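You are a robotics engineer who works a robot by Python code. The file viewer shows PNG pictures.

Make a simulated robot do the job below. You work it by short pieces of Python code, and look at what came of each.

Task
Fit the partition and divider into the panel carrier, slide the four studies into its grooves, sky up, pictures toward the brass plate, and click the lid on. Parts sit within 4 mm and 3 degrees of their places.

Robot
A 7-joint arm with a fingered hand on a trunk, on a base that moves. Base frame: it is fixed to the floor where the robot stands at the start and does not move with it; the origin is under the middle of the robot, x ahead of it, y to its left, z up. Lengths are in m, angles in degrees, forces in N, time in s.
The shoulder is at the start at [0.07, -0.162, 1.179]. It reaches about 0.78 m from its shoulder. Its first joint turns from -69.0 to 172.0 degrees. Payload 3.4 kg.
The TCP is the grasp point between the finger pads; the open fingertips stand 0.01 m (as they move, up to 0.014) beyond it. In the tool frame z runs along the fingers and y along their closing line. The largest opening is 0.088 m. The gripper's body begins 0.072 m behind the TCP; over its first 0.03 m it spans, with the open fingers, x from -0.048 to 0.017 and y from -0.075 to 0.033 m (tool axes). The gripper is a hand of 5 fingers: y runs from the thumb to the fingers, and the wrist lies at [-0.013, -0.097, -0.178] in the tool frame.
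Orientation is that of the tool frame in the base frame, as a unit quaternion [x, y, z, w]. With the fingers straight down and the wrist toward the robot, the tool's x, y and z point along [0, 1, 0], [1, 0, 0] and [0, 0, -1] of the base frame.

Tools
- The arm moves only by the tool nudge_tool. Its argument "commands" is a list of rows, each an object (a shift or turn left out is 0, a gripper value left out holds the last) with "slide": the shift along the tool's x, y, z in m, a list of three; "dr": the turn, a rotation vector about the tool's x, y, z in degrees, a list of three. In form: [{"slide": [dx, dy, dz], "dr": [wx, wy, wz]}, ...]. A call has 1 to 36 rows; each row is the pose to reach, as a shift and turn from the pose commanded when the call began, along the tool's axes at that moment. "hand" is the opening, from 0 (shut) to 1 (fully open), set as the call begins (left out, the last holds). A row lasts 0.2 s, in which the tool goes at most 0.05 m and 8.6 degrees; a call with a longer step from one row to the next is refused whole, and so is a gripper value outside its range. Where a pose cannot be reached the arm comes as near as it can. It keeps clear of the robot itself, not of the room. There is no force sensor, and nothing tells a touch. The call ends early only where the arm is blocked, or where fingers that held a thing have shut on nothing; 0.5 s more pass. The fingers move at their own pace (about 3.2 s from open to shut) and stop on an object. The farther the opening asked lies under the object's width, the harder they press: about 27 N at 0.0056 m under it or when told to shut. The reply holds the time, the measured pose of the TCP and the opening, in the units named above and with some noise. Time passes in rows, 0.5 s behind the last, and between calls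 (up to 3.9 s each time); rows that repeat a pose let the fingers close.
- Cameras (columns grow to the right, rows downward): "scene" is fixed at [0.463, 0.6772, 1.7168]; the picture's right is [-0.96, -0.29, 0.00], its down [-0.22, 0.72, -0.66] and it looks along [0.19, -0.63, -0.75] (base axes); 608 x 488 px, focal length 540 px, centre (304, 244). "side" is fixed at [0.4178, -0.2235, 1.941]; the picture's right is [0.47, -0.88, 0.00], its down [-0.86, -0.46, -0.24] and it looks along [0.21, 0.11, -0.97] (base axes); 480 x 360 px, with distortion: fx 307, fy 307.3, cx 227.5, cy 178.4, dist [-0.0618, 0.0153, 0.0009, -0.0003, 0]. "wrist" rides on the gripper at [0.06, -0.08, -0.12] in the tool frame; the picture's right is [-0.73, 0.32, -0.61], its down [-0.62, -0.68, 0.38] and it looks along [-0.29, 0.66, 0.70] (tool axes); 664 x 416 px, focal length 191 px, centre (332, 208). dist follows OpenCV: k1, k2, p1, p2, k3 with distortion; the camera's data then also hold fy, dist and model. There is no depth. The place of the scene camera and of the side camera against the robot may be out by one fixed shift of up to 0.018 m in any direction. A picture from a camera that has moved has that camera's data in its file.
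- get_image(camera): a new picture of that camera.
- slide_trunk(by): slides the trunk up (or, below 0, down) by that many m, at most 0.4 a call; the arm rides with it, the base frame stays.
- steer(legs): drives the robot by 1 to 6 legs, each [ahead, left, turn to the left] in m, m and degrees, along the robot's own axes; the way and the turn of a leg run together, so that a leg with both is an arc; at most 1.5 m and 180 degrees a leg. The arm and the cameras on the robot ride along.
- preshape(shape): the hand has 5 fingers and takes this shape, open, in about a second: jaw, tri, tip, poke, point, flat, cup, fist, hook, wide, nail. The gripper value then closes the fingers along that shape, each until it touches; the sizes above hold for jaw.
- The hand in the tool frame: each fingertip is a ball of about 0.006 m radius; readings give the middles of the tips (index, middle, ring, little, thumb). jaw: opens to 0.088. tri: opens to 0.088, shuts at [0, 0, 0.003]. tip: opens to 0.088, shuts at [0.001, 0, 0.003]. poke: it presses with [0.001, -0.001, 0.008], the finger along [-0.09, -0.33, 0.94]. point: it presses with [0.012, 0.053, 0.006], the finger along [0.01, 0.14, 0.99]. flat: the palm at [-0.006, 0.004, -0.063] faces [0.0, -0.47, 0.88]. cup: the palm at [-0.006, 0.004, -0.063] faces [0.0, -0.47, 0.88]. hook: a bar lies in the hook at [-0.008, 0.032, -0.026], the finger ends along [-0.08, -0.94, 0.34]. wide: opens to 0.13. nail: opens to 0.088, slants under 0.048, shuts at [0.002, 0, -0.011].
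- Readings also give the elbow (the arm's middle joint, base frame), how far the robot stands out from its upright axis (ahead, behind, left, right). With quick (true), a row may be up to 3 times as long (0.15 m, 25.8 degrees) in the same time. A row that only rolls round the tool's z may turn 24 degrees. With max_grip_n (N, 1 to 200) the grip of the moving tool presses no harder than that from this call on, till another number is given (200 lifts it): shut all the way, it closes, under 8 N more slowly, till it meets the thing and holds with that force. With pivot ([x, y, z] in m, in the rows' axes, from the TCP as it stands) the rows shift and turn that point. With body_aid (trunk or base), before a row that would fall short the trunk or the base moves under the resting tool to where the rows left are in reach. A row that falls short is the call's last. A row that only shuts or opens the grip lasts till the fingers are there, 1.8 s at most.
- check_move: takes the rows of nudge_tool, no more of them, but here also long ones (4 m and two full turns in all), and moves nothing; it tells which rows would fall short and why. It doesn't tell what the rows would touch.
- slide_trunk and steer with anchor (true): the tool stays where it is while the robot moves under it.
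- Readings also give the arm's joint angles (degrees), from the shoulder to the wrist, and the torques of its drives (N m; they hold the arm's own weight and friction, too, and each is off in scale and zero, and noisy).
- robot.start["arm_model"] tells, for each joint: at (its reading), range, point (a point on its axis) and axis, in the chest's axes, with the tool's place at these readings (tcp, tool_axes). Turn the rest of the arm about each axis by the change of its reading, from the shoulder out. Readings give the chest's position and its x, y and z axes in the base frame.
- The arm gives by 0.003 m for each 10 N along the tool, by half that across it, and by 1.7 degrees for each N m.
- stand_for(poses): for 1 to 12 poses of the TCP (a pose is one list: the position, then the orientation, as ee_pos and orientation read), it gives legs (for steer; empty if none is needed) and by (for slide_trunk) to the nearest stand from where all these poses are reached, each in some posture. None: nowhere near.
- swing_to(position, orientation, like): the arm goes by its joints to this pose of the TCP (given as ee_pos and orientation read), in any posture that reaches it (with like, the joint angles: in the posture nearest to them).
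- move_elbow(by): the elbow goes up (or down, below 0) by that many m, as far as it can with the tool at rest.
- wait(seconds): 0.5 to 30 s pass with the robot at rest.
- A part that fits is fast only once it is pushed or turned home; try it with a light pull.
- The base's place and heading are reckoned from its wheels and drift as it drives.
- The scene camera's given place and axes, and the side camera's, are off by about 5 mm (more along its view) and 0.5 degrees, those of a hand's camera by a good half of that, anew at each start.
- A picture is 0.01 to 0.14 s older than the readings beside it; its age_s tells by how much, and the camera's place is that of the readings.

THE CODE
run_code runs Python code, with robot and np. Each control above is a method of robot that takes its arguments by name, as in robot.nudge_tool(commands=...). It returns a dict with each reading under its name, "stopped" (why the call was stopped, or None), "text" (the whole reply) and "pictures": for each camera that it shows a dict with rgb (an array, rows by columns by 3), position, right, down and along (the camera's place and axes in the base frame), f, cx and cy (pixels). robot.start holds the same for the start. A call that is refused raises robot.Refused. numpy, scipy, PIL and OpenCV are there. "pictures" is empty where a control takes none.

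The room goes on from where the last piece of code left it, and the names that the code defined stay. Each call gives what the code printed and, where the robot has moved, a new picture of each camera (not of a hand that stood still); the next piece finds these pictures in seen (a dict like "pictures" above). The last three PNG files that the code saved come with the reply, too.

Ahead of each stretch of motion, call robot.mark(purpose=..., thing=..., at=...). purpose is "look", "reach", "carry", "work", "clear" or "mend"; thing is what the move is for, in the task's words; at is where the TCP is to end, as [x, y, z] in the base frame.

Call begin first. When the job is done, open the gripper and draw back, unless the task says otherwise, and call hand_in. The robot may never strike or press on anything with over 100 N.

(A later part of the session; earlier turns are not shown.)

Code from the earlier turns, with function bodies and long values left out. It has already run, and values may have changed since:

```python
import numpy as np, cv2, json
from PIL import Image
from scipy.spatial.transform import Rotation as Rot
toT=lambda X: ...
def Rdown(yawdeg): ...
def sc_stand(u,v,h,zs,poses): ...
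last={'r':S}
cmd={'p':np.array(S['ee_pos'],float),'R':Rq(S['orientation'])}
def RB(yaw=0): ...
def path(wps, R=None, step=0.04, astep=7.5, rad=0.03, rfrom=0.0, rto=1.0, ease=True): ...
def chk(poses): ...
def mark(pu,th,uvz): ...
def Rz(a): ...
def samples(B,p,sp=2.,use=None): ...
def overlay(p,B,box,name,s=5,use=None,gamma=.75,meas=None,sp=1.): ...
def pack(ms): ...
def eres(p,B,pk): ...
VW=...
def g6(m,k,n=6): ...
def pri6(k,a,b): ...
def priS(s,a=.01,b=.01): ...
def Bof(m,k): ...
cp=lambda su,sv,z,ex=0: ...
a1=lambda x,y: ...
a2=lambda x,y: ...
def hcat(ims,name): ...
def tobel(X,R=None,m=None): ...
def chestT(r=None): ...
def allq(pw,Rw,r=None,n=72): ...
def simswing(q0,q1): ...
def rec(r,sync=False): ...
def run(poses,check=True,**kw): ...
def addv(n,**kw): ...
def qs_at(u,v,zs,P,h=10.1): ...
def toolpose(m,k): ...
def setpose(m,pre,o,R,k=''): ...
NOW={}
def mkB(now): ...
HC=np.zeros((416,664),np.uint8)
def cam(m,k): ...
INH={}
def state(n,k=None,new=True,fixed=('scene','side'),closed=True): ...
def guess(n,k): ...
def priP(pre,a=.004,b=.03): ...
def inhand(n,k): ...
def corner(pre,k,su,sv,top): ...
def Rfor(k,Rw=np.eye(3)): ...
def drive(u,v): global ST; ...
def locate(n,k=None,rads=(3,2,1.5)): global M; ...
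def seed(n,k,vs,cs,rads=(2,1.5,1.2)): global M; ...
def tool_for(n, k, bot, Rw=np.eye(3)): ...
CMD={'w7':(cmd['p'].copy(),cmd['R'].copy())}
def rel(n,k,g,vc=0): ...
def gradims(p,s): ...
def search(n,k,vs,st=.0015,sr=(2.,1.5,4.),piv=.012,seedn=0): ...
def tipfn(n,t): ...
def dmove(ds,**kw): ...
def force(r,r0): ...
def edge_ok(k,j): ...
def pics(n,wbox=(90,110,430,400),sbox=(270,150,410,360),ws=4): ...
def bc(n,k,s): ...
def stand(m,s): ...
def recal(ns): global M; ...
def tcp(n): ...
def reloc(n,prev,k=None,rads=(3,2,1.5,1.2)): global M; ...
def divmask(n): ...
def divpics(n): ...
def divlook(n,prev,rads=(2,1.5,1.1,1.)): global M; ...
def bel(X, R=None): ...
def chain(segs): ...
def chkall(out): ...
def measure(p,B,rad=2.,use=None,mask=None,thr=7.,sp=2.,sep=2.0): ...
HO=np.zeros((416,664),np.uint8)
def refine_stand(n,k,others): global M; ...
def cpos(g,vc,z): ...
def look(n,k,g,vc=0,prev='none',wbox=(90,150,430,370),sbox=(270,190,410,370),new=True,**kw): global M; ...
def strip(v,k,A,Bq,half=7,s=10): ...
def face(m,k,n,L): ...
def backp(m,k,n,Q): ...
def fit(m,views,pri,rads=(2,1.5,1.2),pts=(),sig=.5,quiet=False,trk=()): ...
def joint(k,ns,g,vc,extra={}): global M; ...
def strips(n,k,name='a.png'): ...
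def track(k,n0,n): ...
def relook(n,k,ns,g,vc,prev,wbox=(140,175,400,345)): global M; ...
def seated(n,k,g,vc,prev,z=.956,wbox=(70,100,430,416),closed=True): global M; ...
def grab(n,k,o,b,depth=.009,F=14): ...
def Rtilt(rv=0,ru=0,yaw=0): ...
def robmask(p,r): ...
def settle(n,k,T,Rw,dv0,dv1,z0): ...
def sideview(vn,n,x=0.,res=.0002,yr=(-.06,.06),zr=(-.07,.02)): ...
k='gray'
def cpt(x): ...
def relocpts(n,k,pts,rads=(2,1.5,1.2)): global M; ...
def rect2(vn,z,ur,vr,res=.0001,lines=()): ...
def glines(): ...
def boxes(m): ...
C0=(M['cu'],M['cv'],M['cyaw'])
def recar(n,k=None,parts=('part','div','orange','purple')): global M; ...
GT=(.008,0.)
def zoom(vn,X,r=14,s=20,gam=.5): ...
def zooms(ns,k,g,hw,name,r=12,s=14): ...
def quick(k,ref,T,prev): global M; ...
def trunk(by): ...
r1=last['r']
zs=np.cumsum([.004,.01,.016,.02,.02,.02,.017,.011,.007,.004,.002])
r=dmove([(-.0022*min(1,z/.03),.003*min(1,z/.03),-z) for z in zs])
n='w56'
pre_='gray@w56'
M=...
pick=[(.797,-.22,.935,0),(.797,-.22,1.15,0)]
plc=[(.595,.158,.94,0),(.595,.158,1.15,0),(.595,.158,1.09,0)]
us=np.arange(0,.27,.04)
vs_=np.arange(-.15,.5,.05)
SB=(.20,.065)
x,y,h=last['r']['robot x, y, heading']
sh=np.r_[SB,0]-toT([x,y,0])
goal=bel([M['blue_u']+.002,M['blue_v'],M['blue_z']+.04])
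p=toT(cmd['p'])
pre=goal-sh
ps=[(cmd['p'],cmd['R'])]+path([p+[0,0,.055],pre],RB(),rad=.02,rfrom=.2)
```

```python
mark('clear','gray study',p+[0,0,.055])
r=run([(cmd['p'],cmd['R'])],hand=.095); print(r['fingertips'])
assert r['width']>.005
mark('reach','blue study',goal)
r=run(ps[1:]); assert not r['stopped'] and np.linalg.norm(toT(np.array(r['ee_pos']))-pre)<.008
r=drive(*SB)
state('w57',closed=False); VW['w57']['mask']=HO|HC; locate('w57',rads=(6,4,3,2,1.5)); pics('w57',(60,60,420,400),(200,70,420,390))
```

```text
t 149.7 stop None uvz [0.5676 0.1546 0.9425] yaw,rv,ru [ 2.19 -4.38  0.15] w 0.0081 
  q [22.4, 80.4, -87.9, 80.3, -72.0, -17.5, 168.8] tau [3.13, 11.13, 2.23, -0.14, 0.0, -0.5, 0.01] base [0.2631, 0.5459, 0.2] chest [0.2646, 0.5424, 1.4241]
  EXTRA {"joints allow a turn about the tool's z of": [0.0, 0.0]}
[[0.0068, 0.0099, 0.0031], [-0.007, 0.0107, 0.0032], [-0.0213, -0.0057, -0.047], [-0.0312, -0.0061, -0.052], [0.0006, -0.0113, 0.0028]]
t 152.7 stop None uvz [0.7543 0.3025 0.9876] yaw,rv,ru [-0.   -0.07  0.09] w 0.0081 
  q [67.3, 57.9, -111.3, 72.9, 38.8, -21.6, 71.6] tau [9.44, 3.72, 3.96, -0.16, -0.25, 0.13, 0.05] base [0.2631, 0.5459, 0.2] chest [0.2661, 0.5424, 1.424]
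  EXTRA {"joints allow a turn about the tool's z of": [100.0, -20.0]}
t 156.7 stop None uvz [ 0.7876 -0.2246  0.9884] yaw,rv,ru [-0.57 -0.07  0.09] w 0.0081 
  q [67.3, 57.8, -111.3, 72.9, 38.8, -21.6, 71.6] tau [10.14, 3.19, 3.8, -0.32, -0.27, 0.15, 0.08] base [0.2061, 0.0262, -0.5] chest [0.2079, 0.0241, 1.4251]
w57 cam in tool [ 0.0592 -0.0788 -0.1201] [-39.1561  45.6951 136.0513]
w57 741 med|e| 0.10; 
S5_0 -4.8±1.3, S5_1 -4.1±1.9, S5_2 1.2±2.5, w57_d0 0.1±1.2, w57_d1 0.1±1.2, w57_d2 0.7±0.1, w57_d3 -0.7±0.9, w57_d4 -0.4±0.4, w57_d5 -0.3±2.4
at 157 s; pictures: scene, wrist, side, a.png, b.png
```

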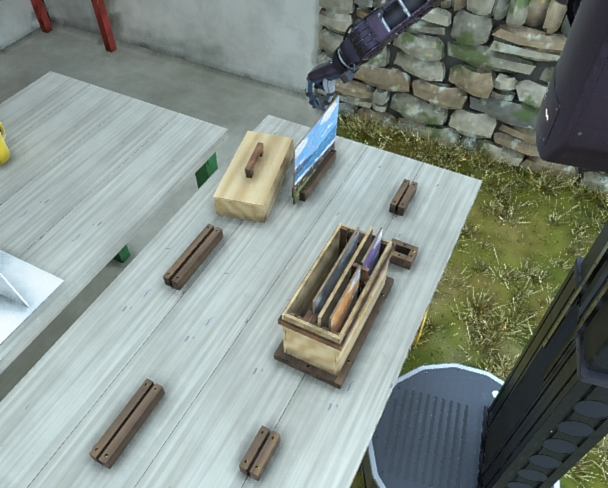

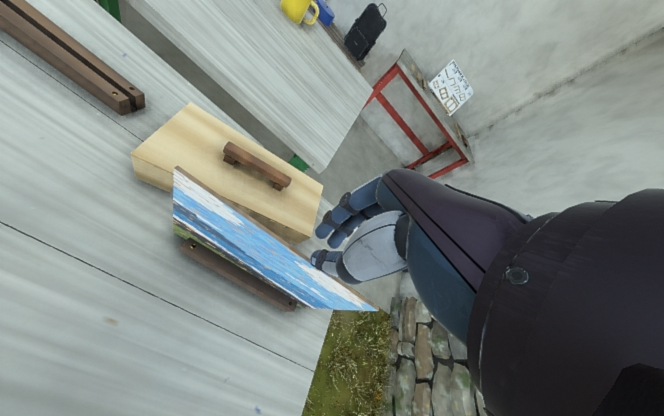

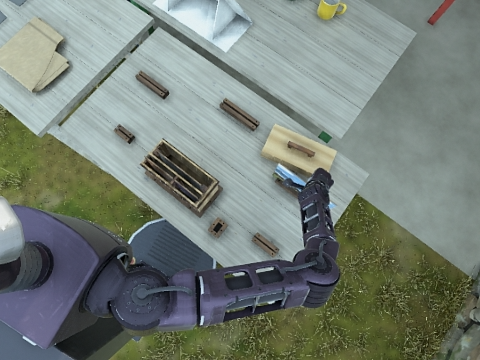

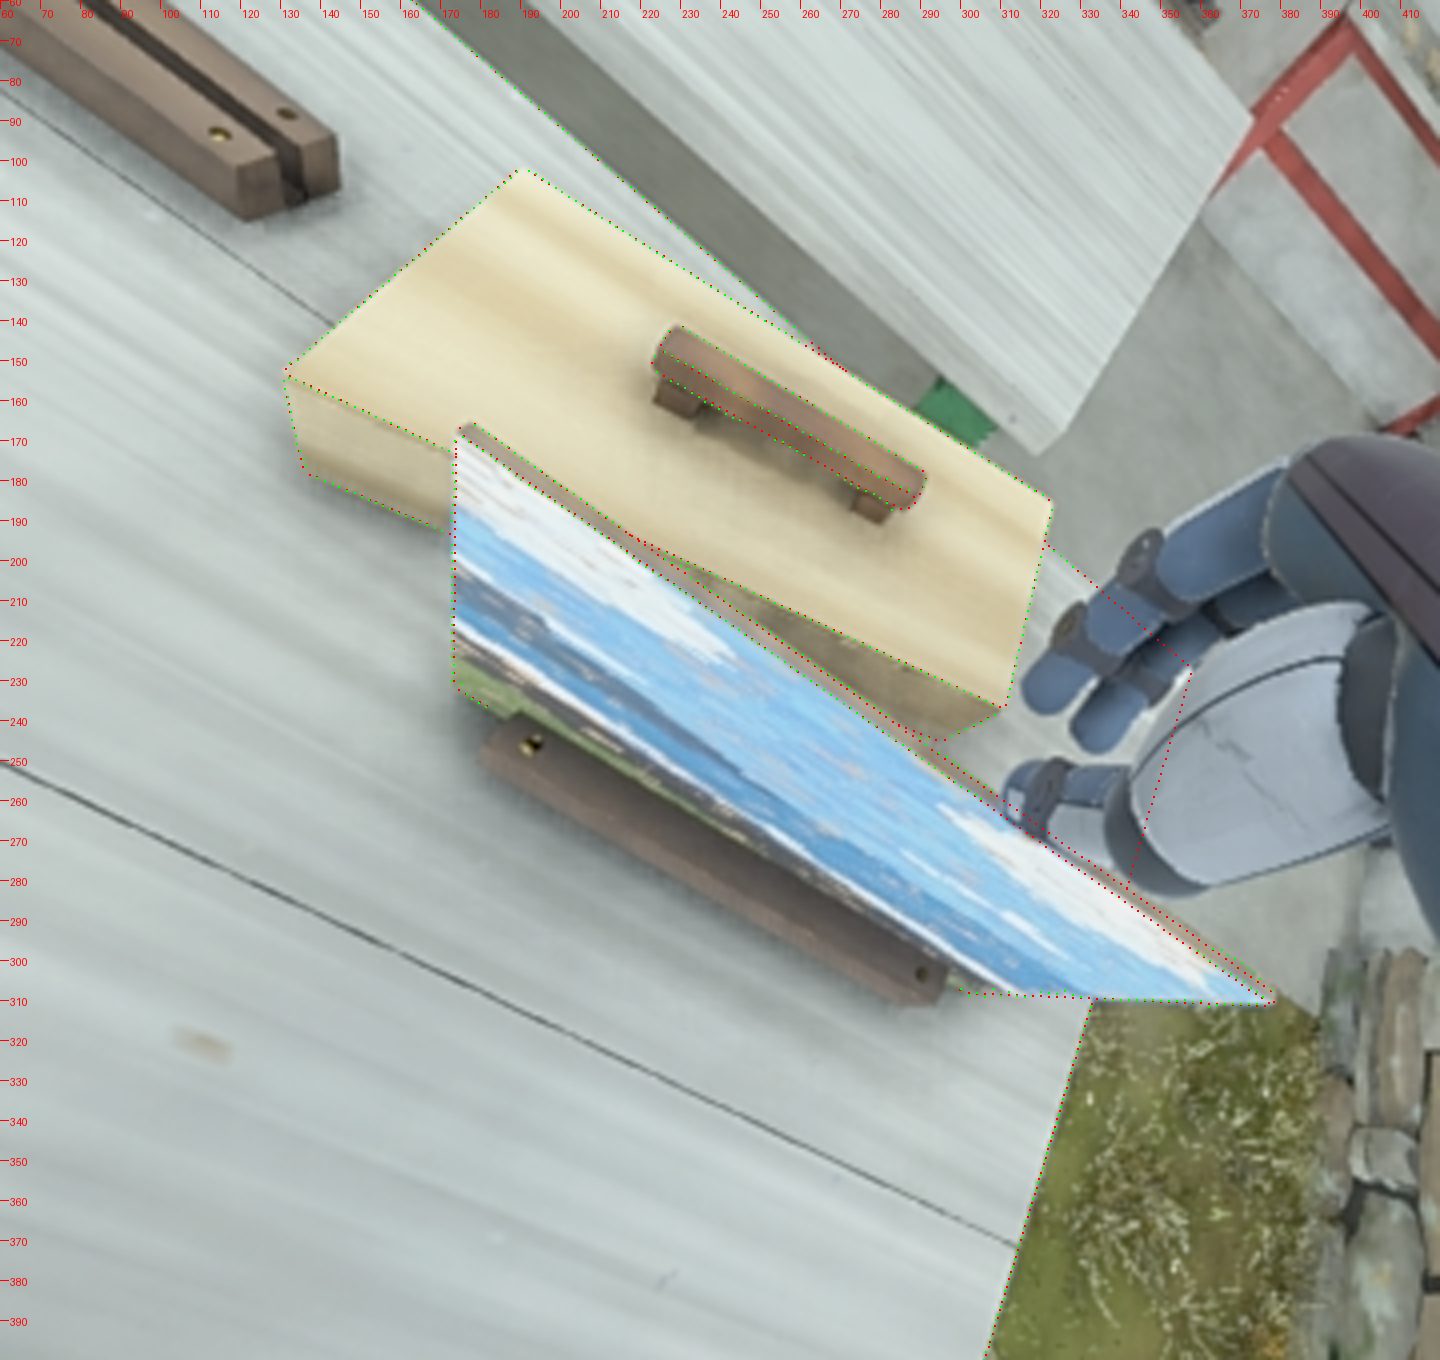

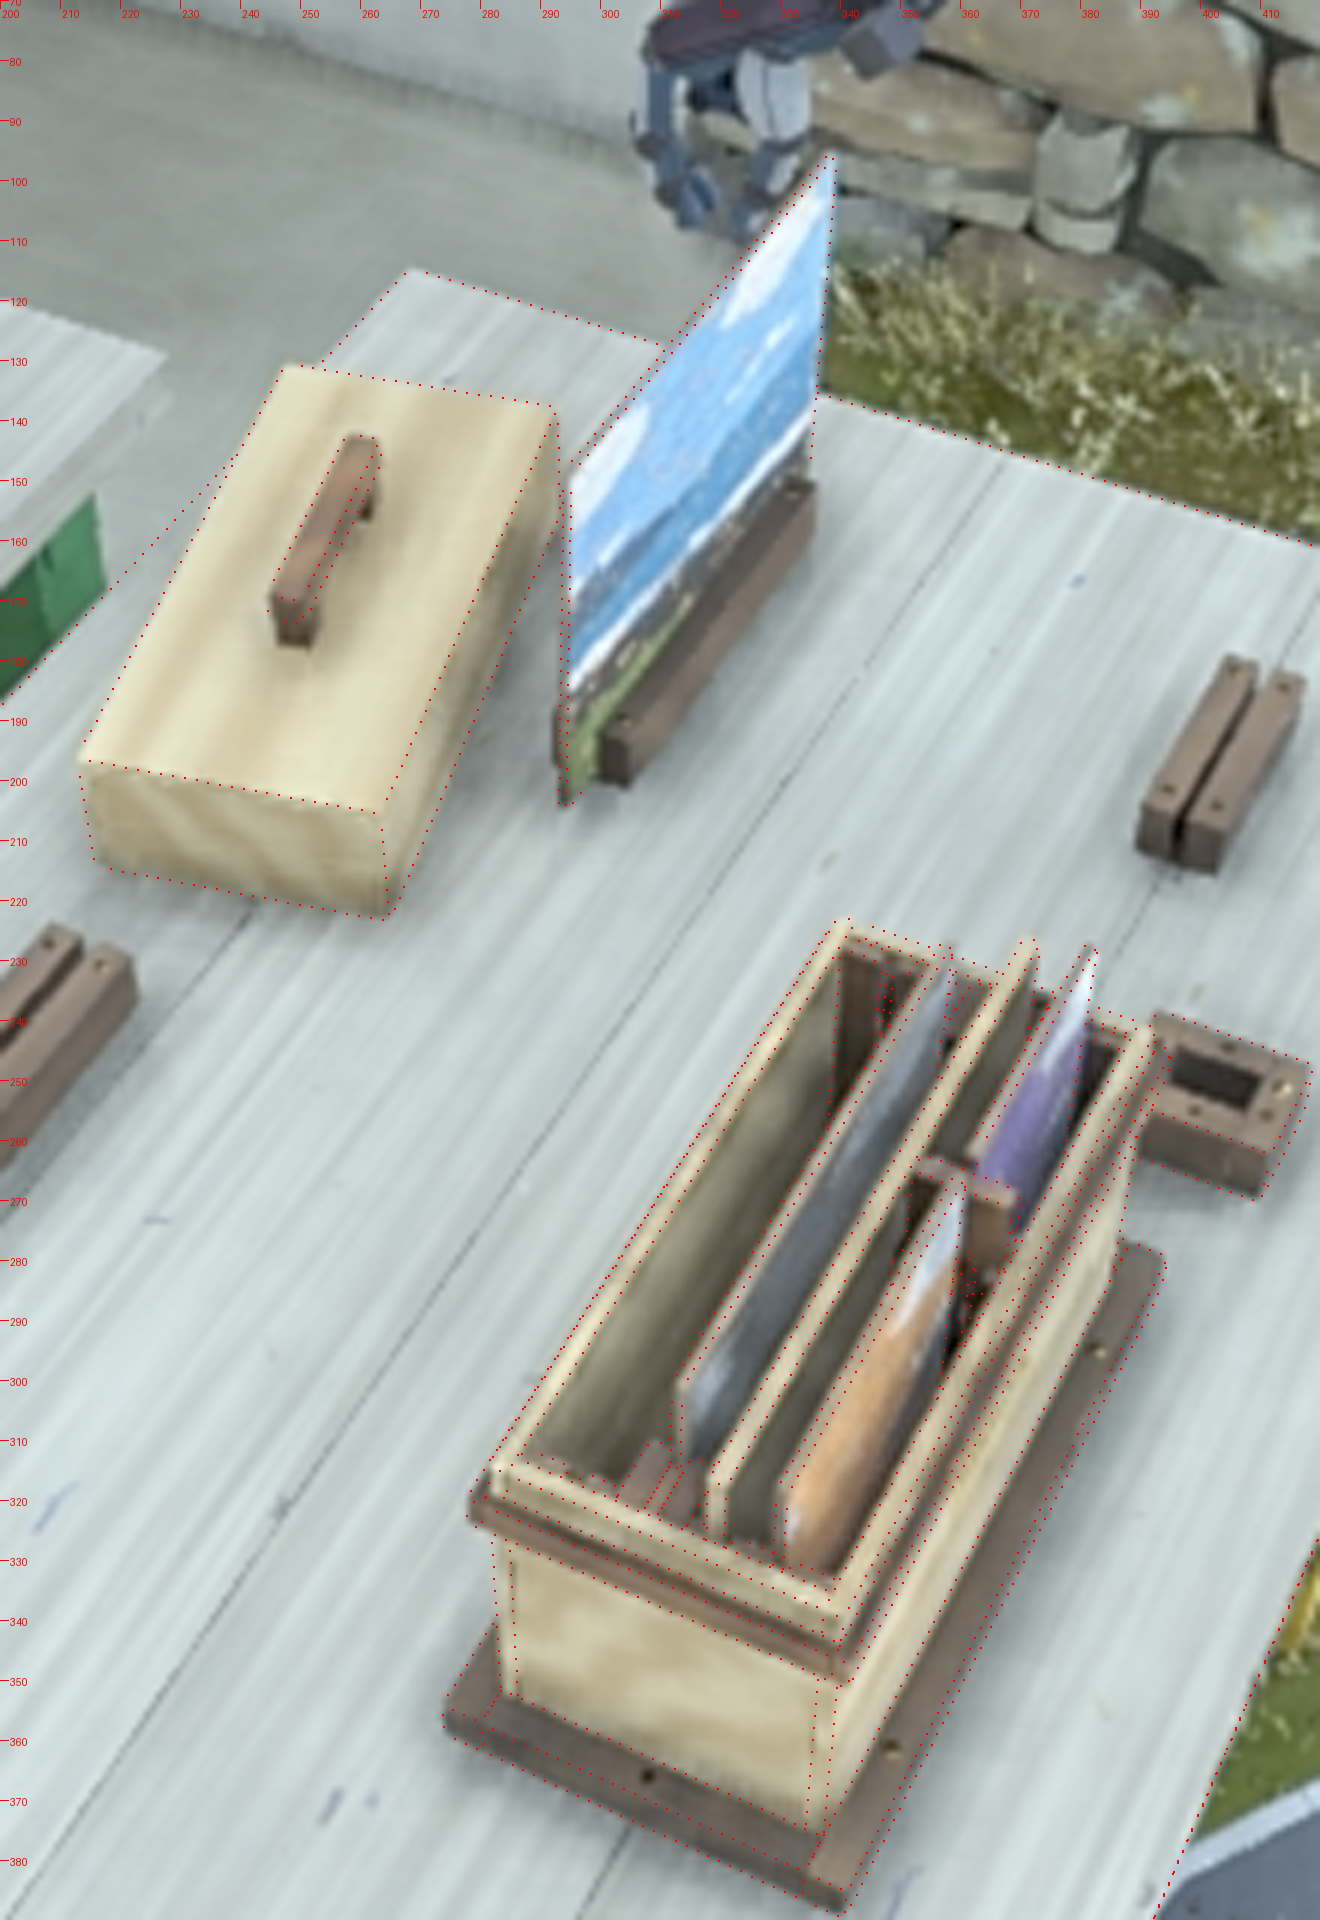

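```python
n='w57';k='blue'
o,b=refine_stand(n,k,['scene','w24']); print(M['blue_w'],M['blue_h'],M['blue_t'])
ims=[np.hstack([rect2(v,M['zt'],(.568,.613),vr,lines=glines()) for v in vs_]) for vr,vs_ in(((.245,.285),('w45','w49','w57scene')),((.02,.06),('w50','w57scene','w44scene')))]
Image.fromarray(np.vstack(ims)).save('a.png')
cs=(M['cu'],M['cv'],M['cyaw']); M['cu'],M['cv'],M['cyaw']=C0
ims=[np.hstack([rect2(v,M['zt'],(.568,.613),vr,lines=glines()) for v in vs_]) for vr,vs_ in(((.245,.285),('w28','w33','w21')),((.02,.06),('w0','scene','w21')))]
Image.fromarray(np.vstack(ims)).save('b.png'); M['cu'],M['cv'],M['cyaw']=cs
```

```text
w57 734 med|e| 0.10; scene 24 med|e| 0.11; w24 35 med|e| 0.11; 
w57_d0 0.4±0.3, w57_d1 0.6±0.5, w57_d2 0.8±0.2, w57_d3 -1.7±1.0, w57_d4 0.2±0.9, w57_d5 -0.7±0.9, blue_u 788.3±0.5, blue_v -224.4±0.4, blue_z 951.9±0.9, blue_w 237.6±1.1, blue_h 179.7±1.4, blue_t 3.7±0.1, blue_rv -30.7±2.3, blue_yaw 3.2±1.0
top [ 0.7883 -0.2244  0.9519] bottom [ 0.7939 -0.2244  0.7723] tcp [ 0.7867 -0.2297  0.9925]
0.23764549845732483 0.1797377083253852 0.003675739019658399
at 157 s; pictures: a.png, b.png
```

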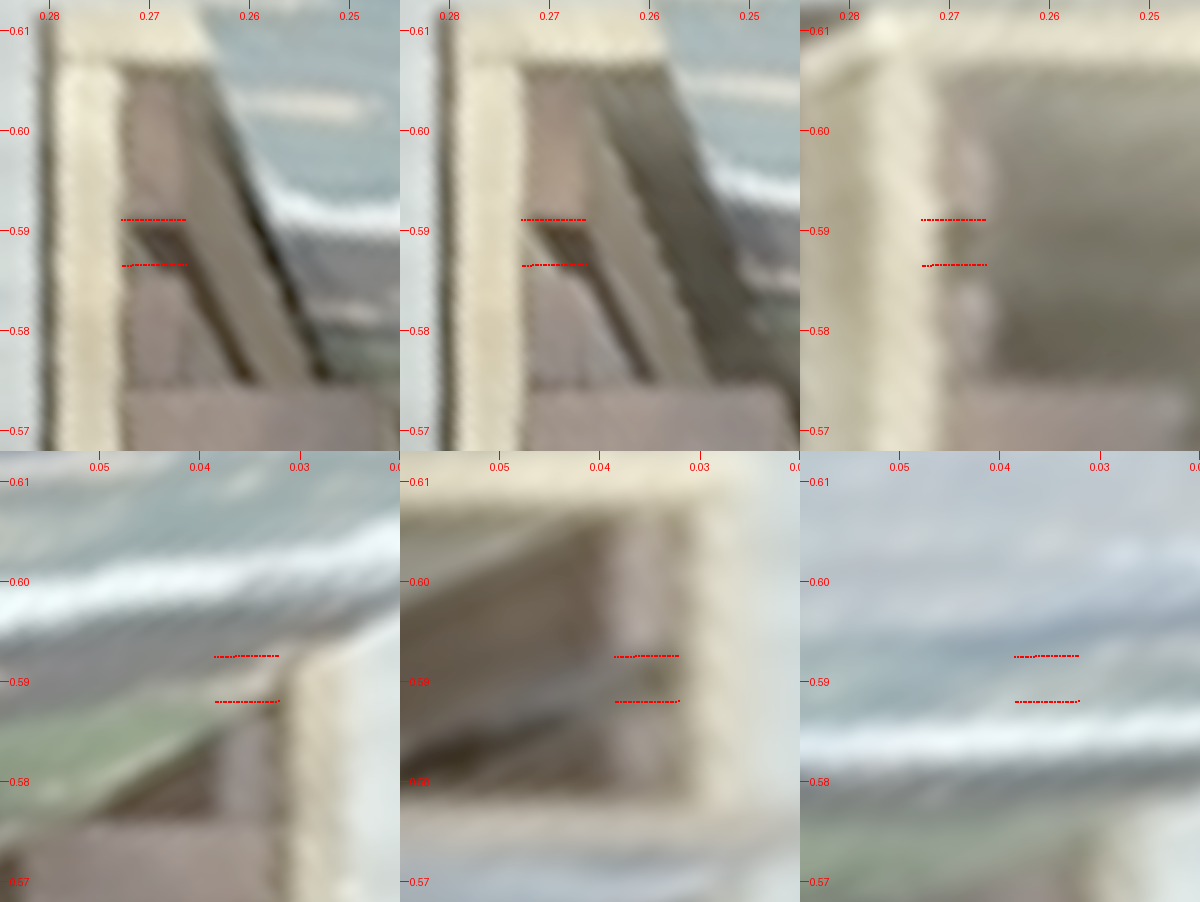

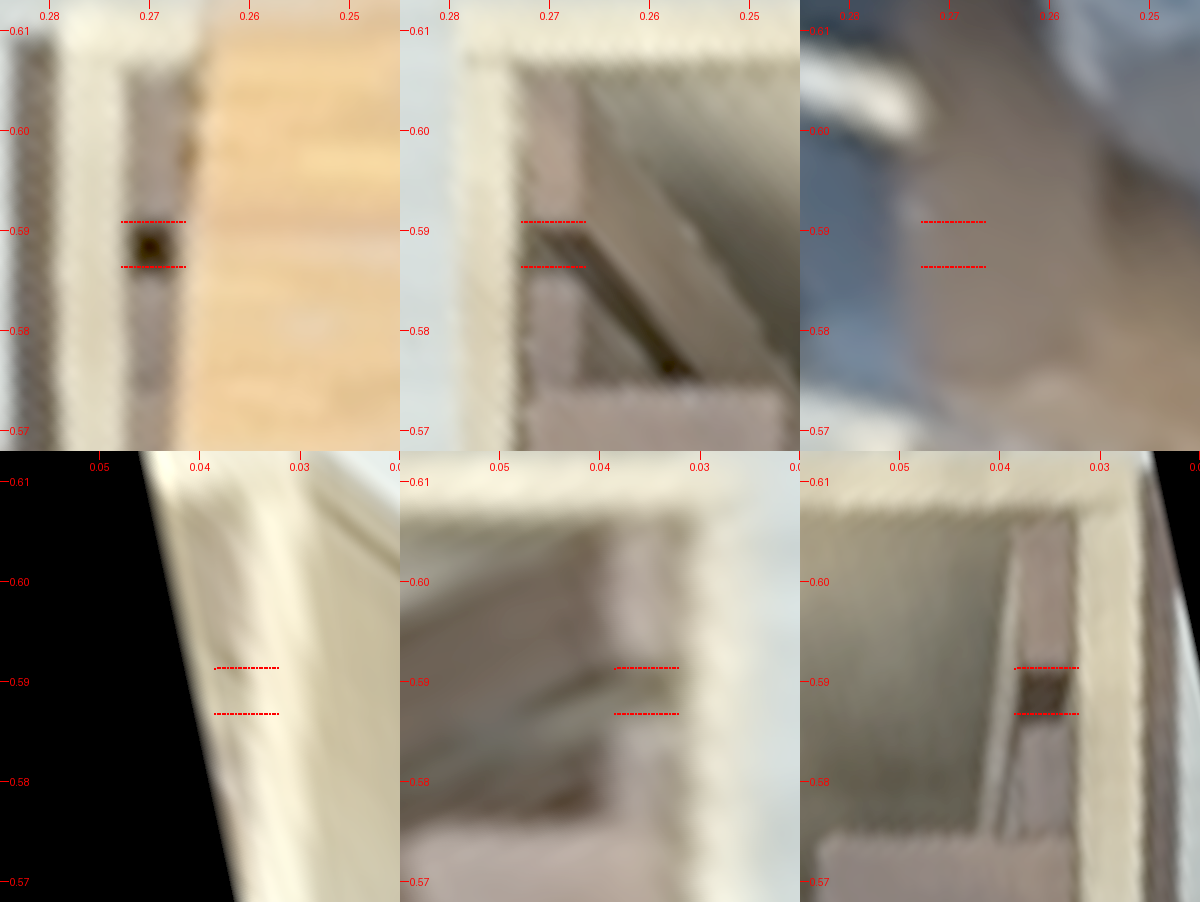

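```python
M['g_blue']=.0336; BT=(.0336,0.); M['gw']=.0026; M['blue_t']=.0033; M['blue_h']=.1795
pri={'cu':(None,.001),'cv':(None,.001),'cyaw':(None,.006)}
for q in('part','orange','purple','gray'): pri.update({NOW[q]+'_u':(None,.001),NOW[q]+'_yaw':(None,.006)})
pri[NOW['gray']+'_z']=(None,.001)
M=fit(M,['w57scene','w57side'],pri,rads=(1.5,1.2,1.))
def grab(n,k,o,b,depth=.009,F=14,yaw=0):
    d=np.array([b[0],o[1],o[2]-depth])-tcp(n); print('delta',d)
    t,Rt=toolpose(M,n); INH[k]=(Rt.T@(np.array([b[0],o[1],o[2]])-t-d),Rt.T@Rz(M[k+'_yaw']))
    e=np.array([(o[0]-b[0])*.5,0,0])
    dmove([np.r_[a,yaw*f] for a,f in zip([(d+e)*[.5,.5,.15],(d+e)*[1,.9,.42],d*[1,1,.7]+e,d*[1,1,.9],d],(.5,1,1,1,1))],hand=.28)
    r=run([(cmd['p'],cmd['R'])],hand=0.,max_grip_n=F); print(r['fingertips'])
mark('reach','blue study',bel([b[0],o[1],o[2]-.0085]))
grab(n,k,o,b,depth=.0085,F=10,yaw=.7)
SP=(.01,.15)
x,y,h=last['r']['robot x, y, heading']; sh=np.r_[SP,0]-toT([x,y,0])
Rc_=Rtilt(-4.3); goal=bel(cpos(*BT,1.145),Rc_); p=toT(cmd['p']); pre=goal-sh; print(goal,pre)
ps=path([p+[0,0,.07],[p[0],p[1]+.07,pre[2]],pre],Rc_,step=.03,rad=.05,rfrom=.2,rto=.8)
ps=[(cmd['p']+[0,0,.005],cmd['R'])]+ps
chk(ps+[(ps[-1][0]-[0,0,z],Rc_) for z in(.04,.08,.12,.16,.2)])
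```

```text
w57scene 1266 med|e| 0.10; w57side 528 med|e| 0.10; 
cu 555.4±0.1, cv 152.2±0.1, cyaw 6.7±1.2, part@w17_u 541.5±0.1, part@w17_yaw 6.3±1.9, orange@w30_u 521.4±0.2, orange@w30_yaw 4.5±3.3, purple@w36_u 521.9±0.3, purple@w36_yaw -2.4±5.2, gray@w56_u 562.6±0.3, gray@w56_yaw 3.7±3.5, gray@w56_z 955.0±0.9
delta [ 0.0071  0.0052 -0.0491]
t 158.1 stop None uvz [ 0.7948 -0.2196  0.94  ] yaw,rv,ru [0.07 0.01 0.16] w 0.0229 
  q [60.0, 49.5, -110.0, 58.4, 39.2, -14.3, 71.8] tau [10.19, 4.46, 2.9, -0.81, -0.19, 0.19, 0.01] base [0.2061, 0.0262, -0.5] chest [0.207, 0.0233, 1.4238]
  EXTRA {"joints allow a turn about the tool's z of": [80.0, -40.0]}
t 159.6 stop None uvz [ 0.7948 -0.2201  0.9396] yaw,rv,ru [0.07 0.01 0.16] w 0.0006 
  q [60.0, 49.6, -109.9, 58.4, 39.0, -14.4, 71.9] tau [10.86, 3.83, 3.33, -0.91, -0.19, 0.19, 0.05] base [0.2061, 0.0262, -0.5] chest [0.2073, 0.0231, 1.4238]
  EXTRA {"joints allow a turn about the tool's z of": [80.0, -40.0]}
[[0.0066, 0.0061, 0.0042], [-0.0078, 0.0058, 0.0034], [-0.0211, -0.0065, -0.0492], [-0.0304, -0.0058, -0.0545], [0.0002, -0.0061, 0.0022]]
[0.5905 0.1587 1.1415] [0.7786 0.0714 1.1415]
22 every row is in reach
fingertips at the last pose, as now bent (base frame): [[0.785, -0.063, 0.938], [0.783, -0.078, 0.939], [0.765, -0.088, 0.99], [0.763, -0.097, 0.995], [0.772, -0.068, 0.939]]
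at 160 s; pictures: scene, wrist, side
```

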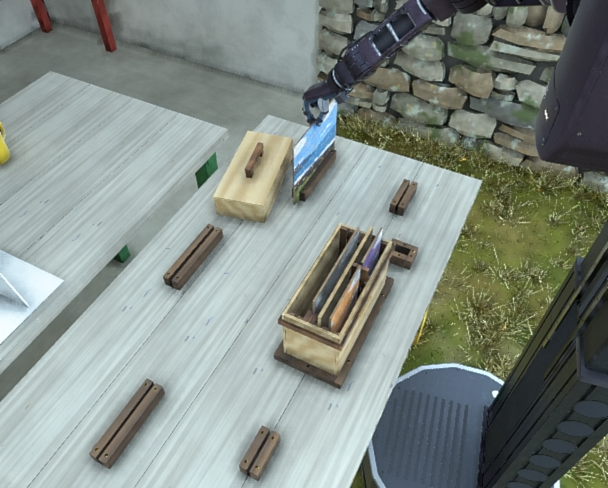

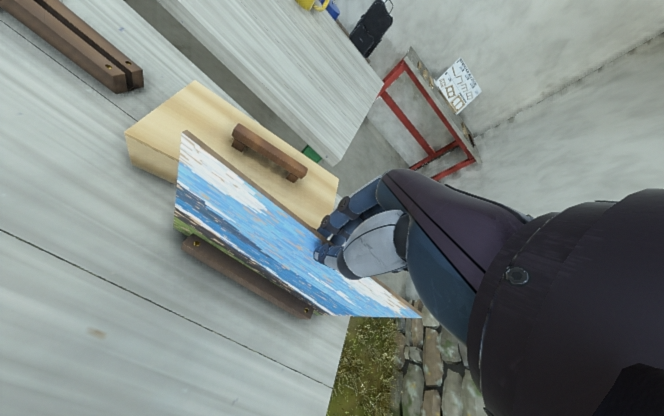

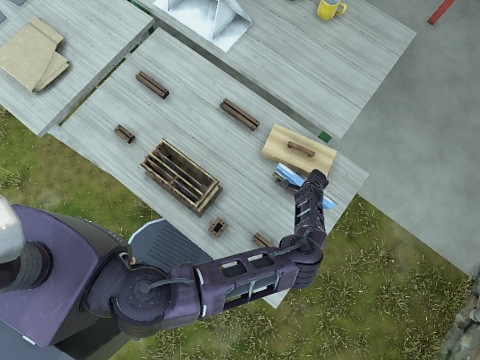

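```python
mark('carry','blue study',goal)
r=run(ps); print(r['fingertips']); assert not r['stopped']
r=drive(*SP); print(r['fingertips'])
INH[k]=(INH[k][0],Rdown(0).T@Rot.from_euler('y',4,degrees=True).as_matrix())
n='w58'; CMD[n]=(cmd['p'].copy(),cmd['R'].copy())
state(n,k); guess(n,k); locate(n,k,rads=(6,4,3,2,1.5))
vs=look(n,k,*BT,prev=n,new=False,sr=(2,2.5,3),wbox=(80,110,440,390),sbox=(250,120,410,370)); strips(n,k,'c.png')
```

```text
t 163.6 stop None uvz [0.7782 0.0715 1.1396] yaw,rv,ru [-0.17 -4.3   0.14] w 0.0 
  q [84.1, 32.6, -104.8, 99.4, 38.3, -70.1, 93.1] tau [13.4, 0.1, 5.15, 0.09, -0.74, 0.1, 0.02] base [0.2061, 0.0262, -0.5] chest [0.2089, 0.0241, 1.4264]
  EXTRA {"joints allow a turn about the tool's z of": [80.0, -50.0]}
[[0.0075, 0.0069, 0.0031], [-0.0072, 0.006, 0.0036], [-0.0217, -0.0041, -0.0545], [-0.0311, -0.005, -0.0589], [0.0002, -0.0061, 0.0022]]
t 165.8 stop None uvz [0.5874 0.1572 1.1408] yaw,rv,ru [-0.25 -4.3   0.13] w 0.0 
  q [84.1, 32.5, -104.8, 99.3, 38.3, -70.0, 93.0] tau [13.35, 0.7, 5.13, 0.34, -0.64, 0.04, 0.06] base [0.0376, 0.1434, -0.5] chest [0.0374, 0.1429, 1.4258]
[[0.007, 0.0057, 0.0034], [-0.0072, 0.006, 0.0036], [-0.0217, -0.0041, -0.0545], [-0.0311, -0.005, -0.0589], [0.0002, -0.0061, 0.0022]]
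w58 cam in tool [ 0.0578 -0.0786 -0.1195] [-39.3738  45.6356 135.8865]
w58 1425 med|e| 0.12; 
S6_0 -2.5±1.2, S6_1 -4.2±1.7, S6_2 1.6±2.4, w58_d0 0.0±1.2, w58_d1 -0.0±1.2, w58_d2 -1.0±0.1, w58_d3 1.5±0.3, w58_d4 -0.9±0.4, w58_d5 0.0±2.4
w58 1431 med|e| 0.13; 
w58_d0 0.0±0.1, w58_d1 -0.0±0.1, w58_d2 -1.1±0.1, w58_d3 1.5±0.3, w58_d4 -0.9±0.4, w58_d5 0.0±0.3
  search [317, 317, 317, 317, 317] of 439 [-0.6 -0.  -0.4  0.3 -0.5  0.3]
w58 1756 med|e| 0.16; w58scene 1634 med|e| 0.12; w58side 528 med|e| 0.10; 
w58_d0 -0.1±0.1, w58_d1 0.1±0.1, w58_d2 -1.2±0.1, w58_d3 1.4±0.2, w58_d4 -1.3±0.3, w58_d5 0.1±0.3, blue@w58_u 586.8±0.1, blue@w58_v 150.1±0.2, blue@w58_z 1150.8±0.2, blue@w58_yaw 17.7±0.6, blue@w58_rv -29.9±0.9, blue@w58_ru 16.3±1.0
w58 blue top in tool [-2.8948  1.7342 -3.5627] rot(u,v,z) [0.8015 2.6978 0.9787]
   bottom corners [0.5943 0.0343 0.9695] [0.5901 0.2718 0.9733] top [0.5868 0.1501 1.1508]
  rel mm: bot- [   4.6 -118.2  969.5] bot+ [  1.9 119.4 973.3] botc [  3.2   0.6 971.4] top [  -2.1   -2.3 1150.8]
at 166 s; pictures: scene, wrist, side, a.png, b.png, c.png
```

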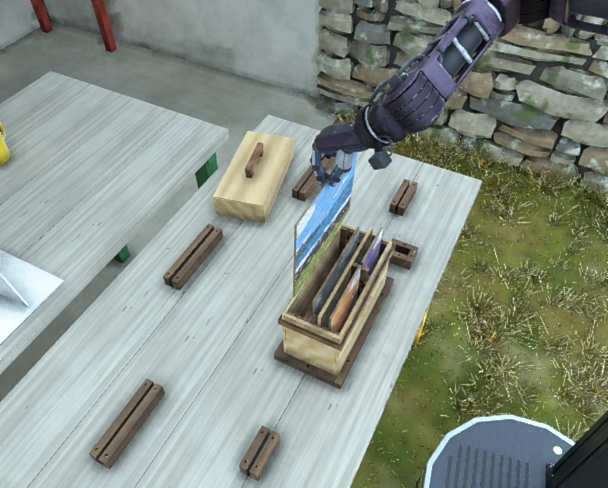

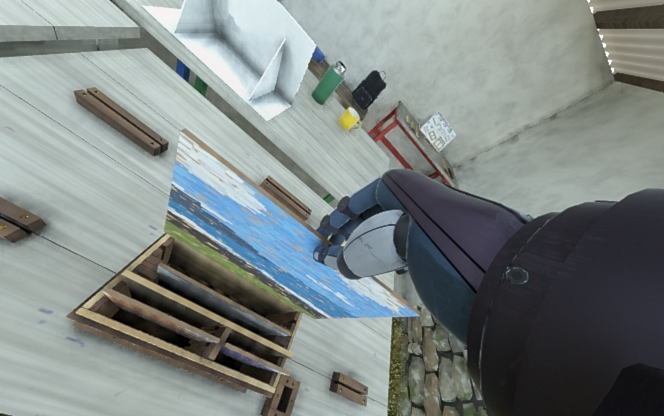

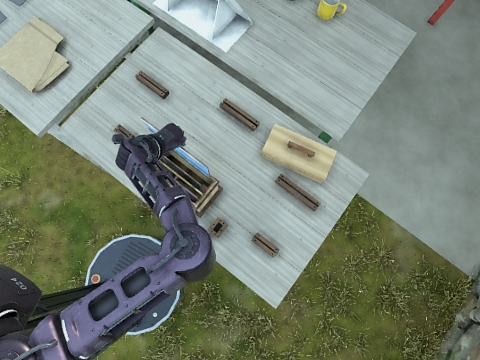

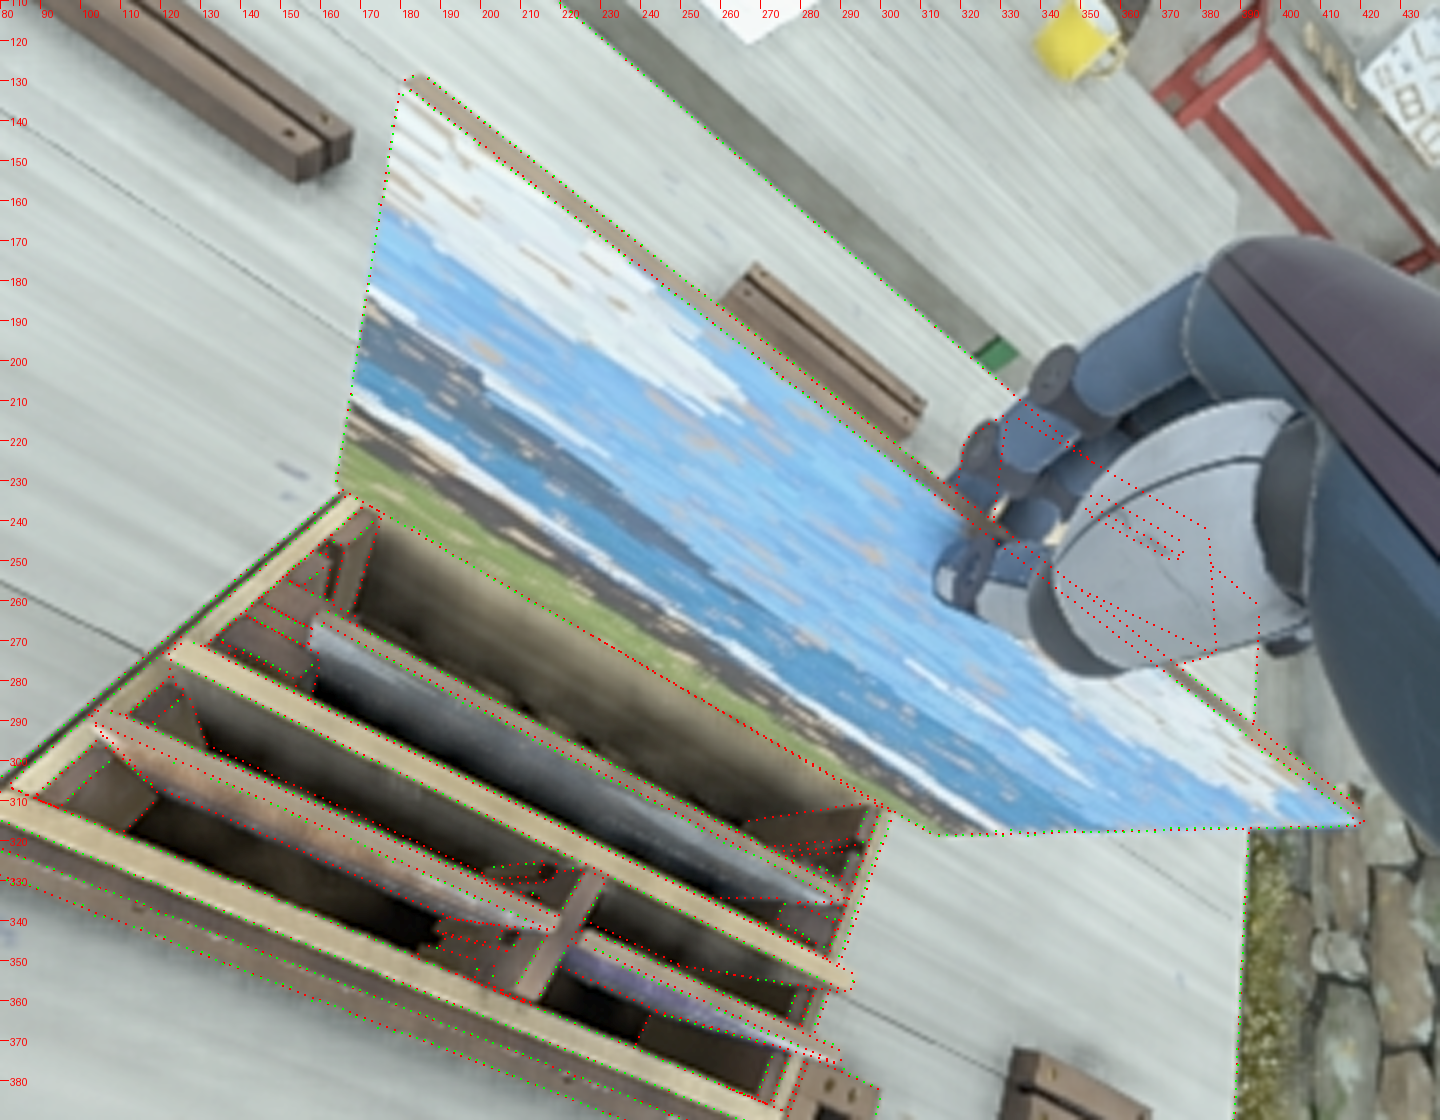

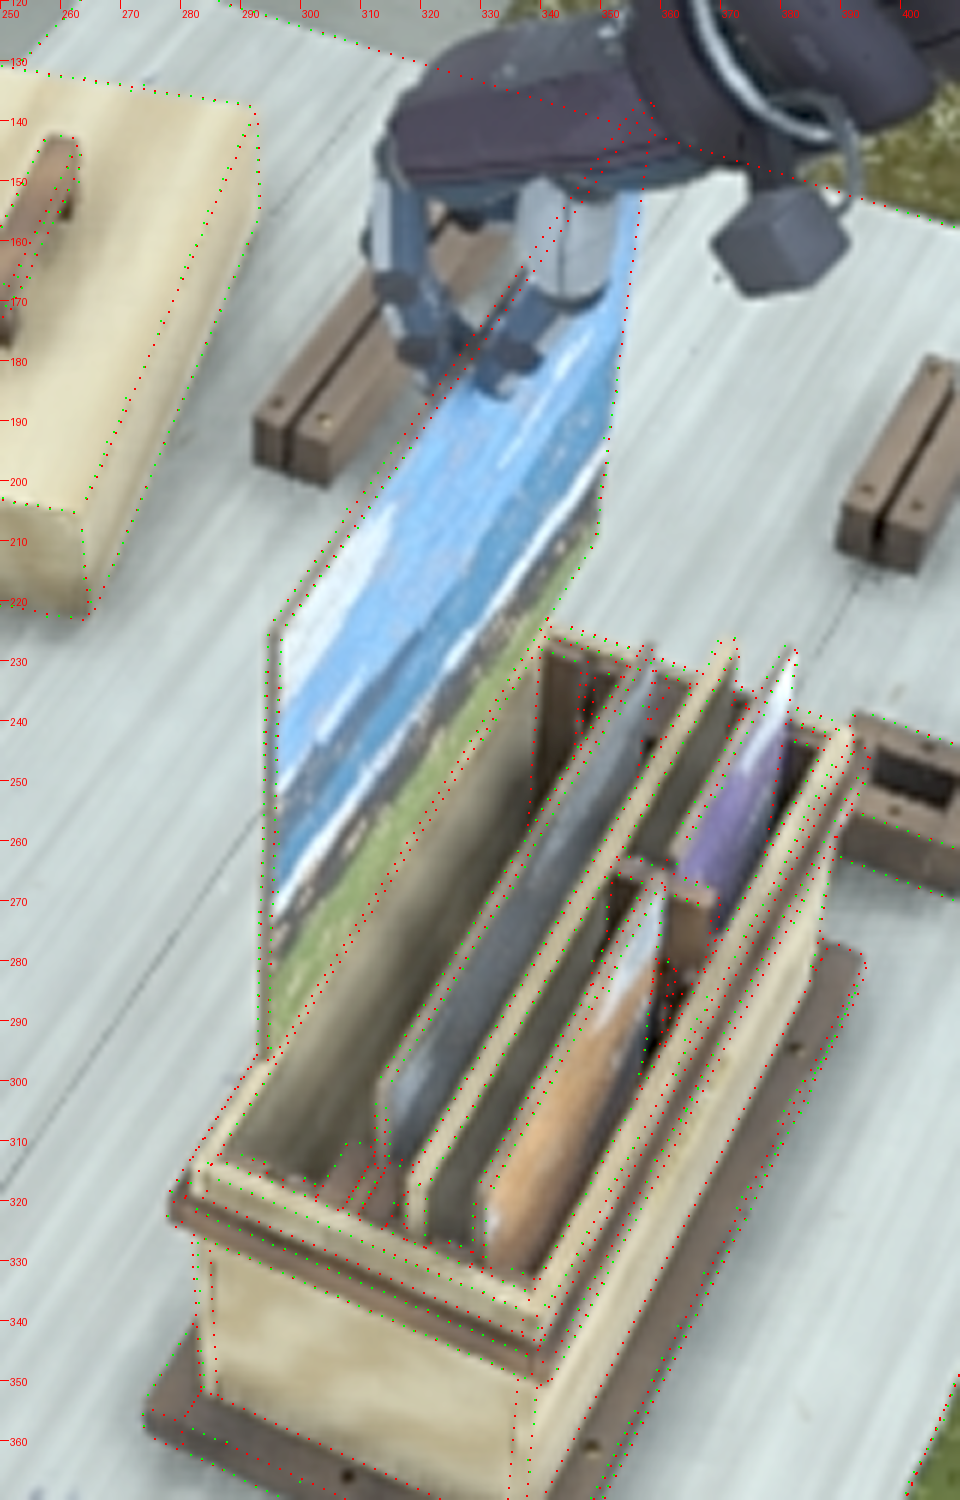

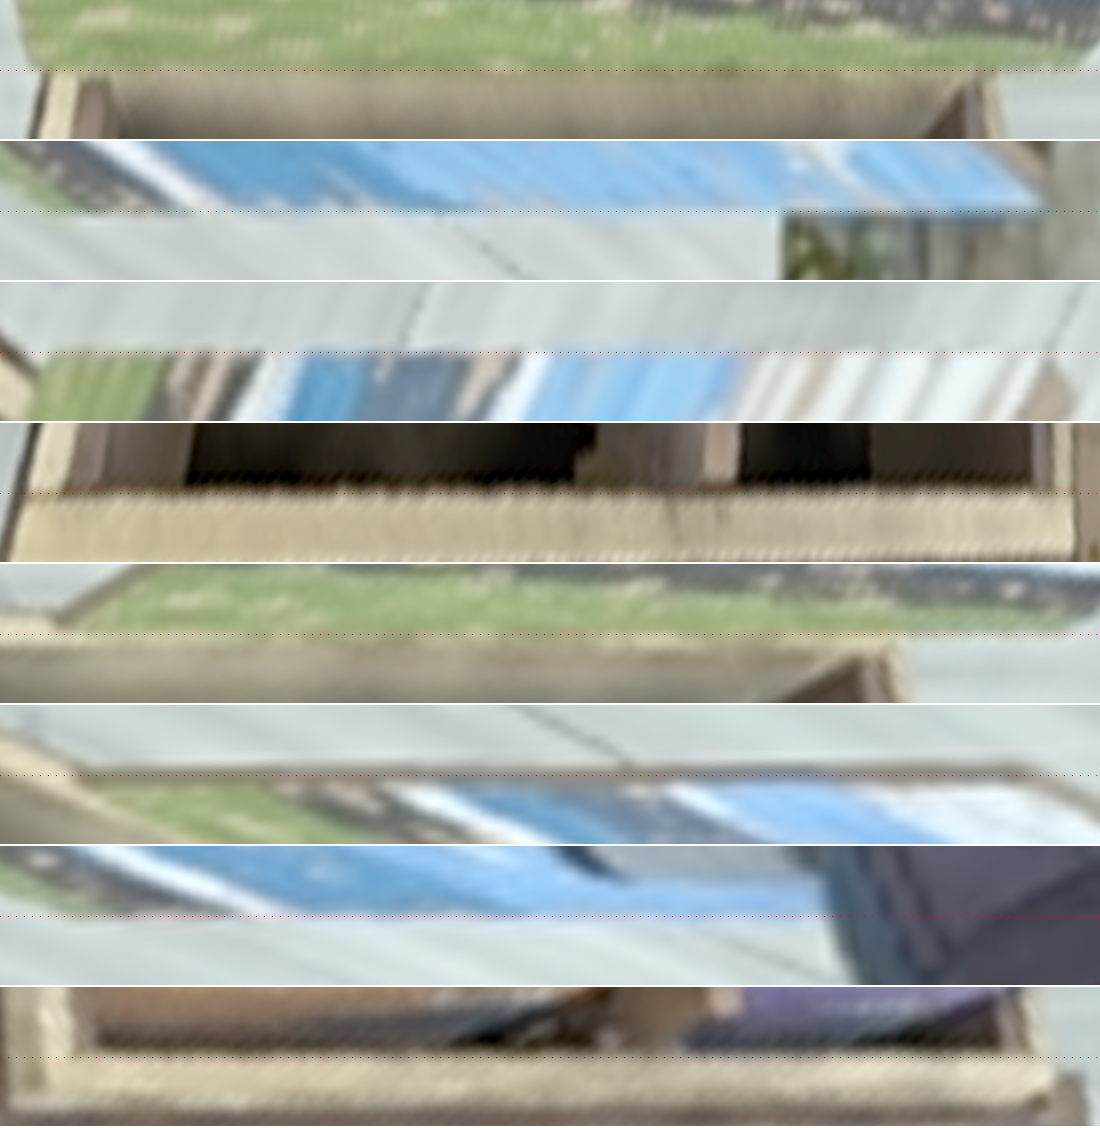

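```python
joint(k,[n],*BT)
mark('carry','blue study',toT(cmd['p'])+[.0005,-.0006,-.048])
r=dmove([(.0005*t,-.0006*t,-.048*s,-.65*t,.9*t) for t,s in zip((.15,.4,.65,.87,1,1,1,1),(.06,.22,.44,.66,.84,.95,1,1))]); r1=r
relook('w59',k,['w58'],*BT,'w58',wbox=(130,185,340,355)); zooms(['w59'],k,BT[0],.1203,'c.png'); print(r['fingertips'])
```

```text
{'_w': 237.8, '_h': 179.6, '_t': 3.3} {}
w58 blue top in tool [-2.9581  1.7605 -3.526 ] rot(u,v,z) [0.8116 2.6983 0.9906]
   bottom corners [0.5944 0.0342 0.9694] [0.5901 0.2719 0.9732] top [0.5869 0.1501 1.1507]
  rel mm: bot- [   4.6 -118.3  969.4] bot+ [  1.9 119.4 973.2] botc [  3.3   0.5 971.3] top [  -2.1   -2.4 1150.7]
t 167.5 stop None uvz [0.5886 0.1543 1.0915] yaw,rv,ru [-0.67 -3.76 -0.17] w 0.0005 
  q [78.1, 30.7, -105.5, 94.1, 33.6, -66.8, 94.5] tau [13.55, -0.23, 4.78, 0.39, -0.7, 0.02, 0.05] base [0.0376, 0.1434, -0.5] chest [0.0371, 0.1431, 1.4258]
  EXTRA {"joints allow a turn about the tool's z of": [90.0, -50.0]}
w59 cam in tool [ 0.0604 -0.0787 -0.1206] [-39.3567  45.5266 136.1306]
w59 1560 med|e| 0.19; 
w59_d0 0.1±0.1, w59_d1 -1.3±0.1, w59_d2 -0.4±0.1, w59_d3 1.3±0.2, w59_d4 0.2±0.3, w59_d5 1.6±0.2
  track w58 w59 corr 0.990 [-0.1 -0.1  0.1  0.1  0.3  0.7]
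{'_w': 237.5, '_h': 179.9, '_t': 3.3} {}
w58 blue top in tool [-2.8666  1.7112 -3.6212] rot(u,v,z) [0.8175 2.7311 0.9802]
   bottom corners [0.5942 0.0344 0.9692] [0.59   0.2719 0.973 ] top [0.5868 0.1502 1.1508]
  rel mm: bot- [   4.5 -118.   969.2] bot+ [  1.8 119.4 973. ] botc [  3.1   0.7 971.1] top [  -2.2   -2.3 1150.8]
w59 blue top in tool [-2.6942  1.7124 -3.6773] rot(u,v,z) [0.742 2.977 1.329]
   bottom corners [0.5916 0.0321 0.922 ] [0.5882 0.2695 0.9247] top [0.5877 0.1487 1.1032]
  rel mm: bot- [   1.9 -120.4  922. ] bot+ [  0.  117.1 924.7] botc [  0.9  -1.7 923.3] top [  -1.3   -3.8 1103.2]
[[0.0067, 0.0046, 0.0032], [-0.0072, 0.006, 0.0036], [-0.0217, -0.0041, -0.0545], [-0.0311, -0.005, -0.0589], [0.0002, -0.0061, 0.0022]]
at 168 s; pictures: scene, wrist, side, a.png, b.png, c.png
```

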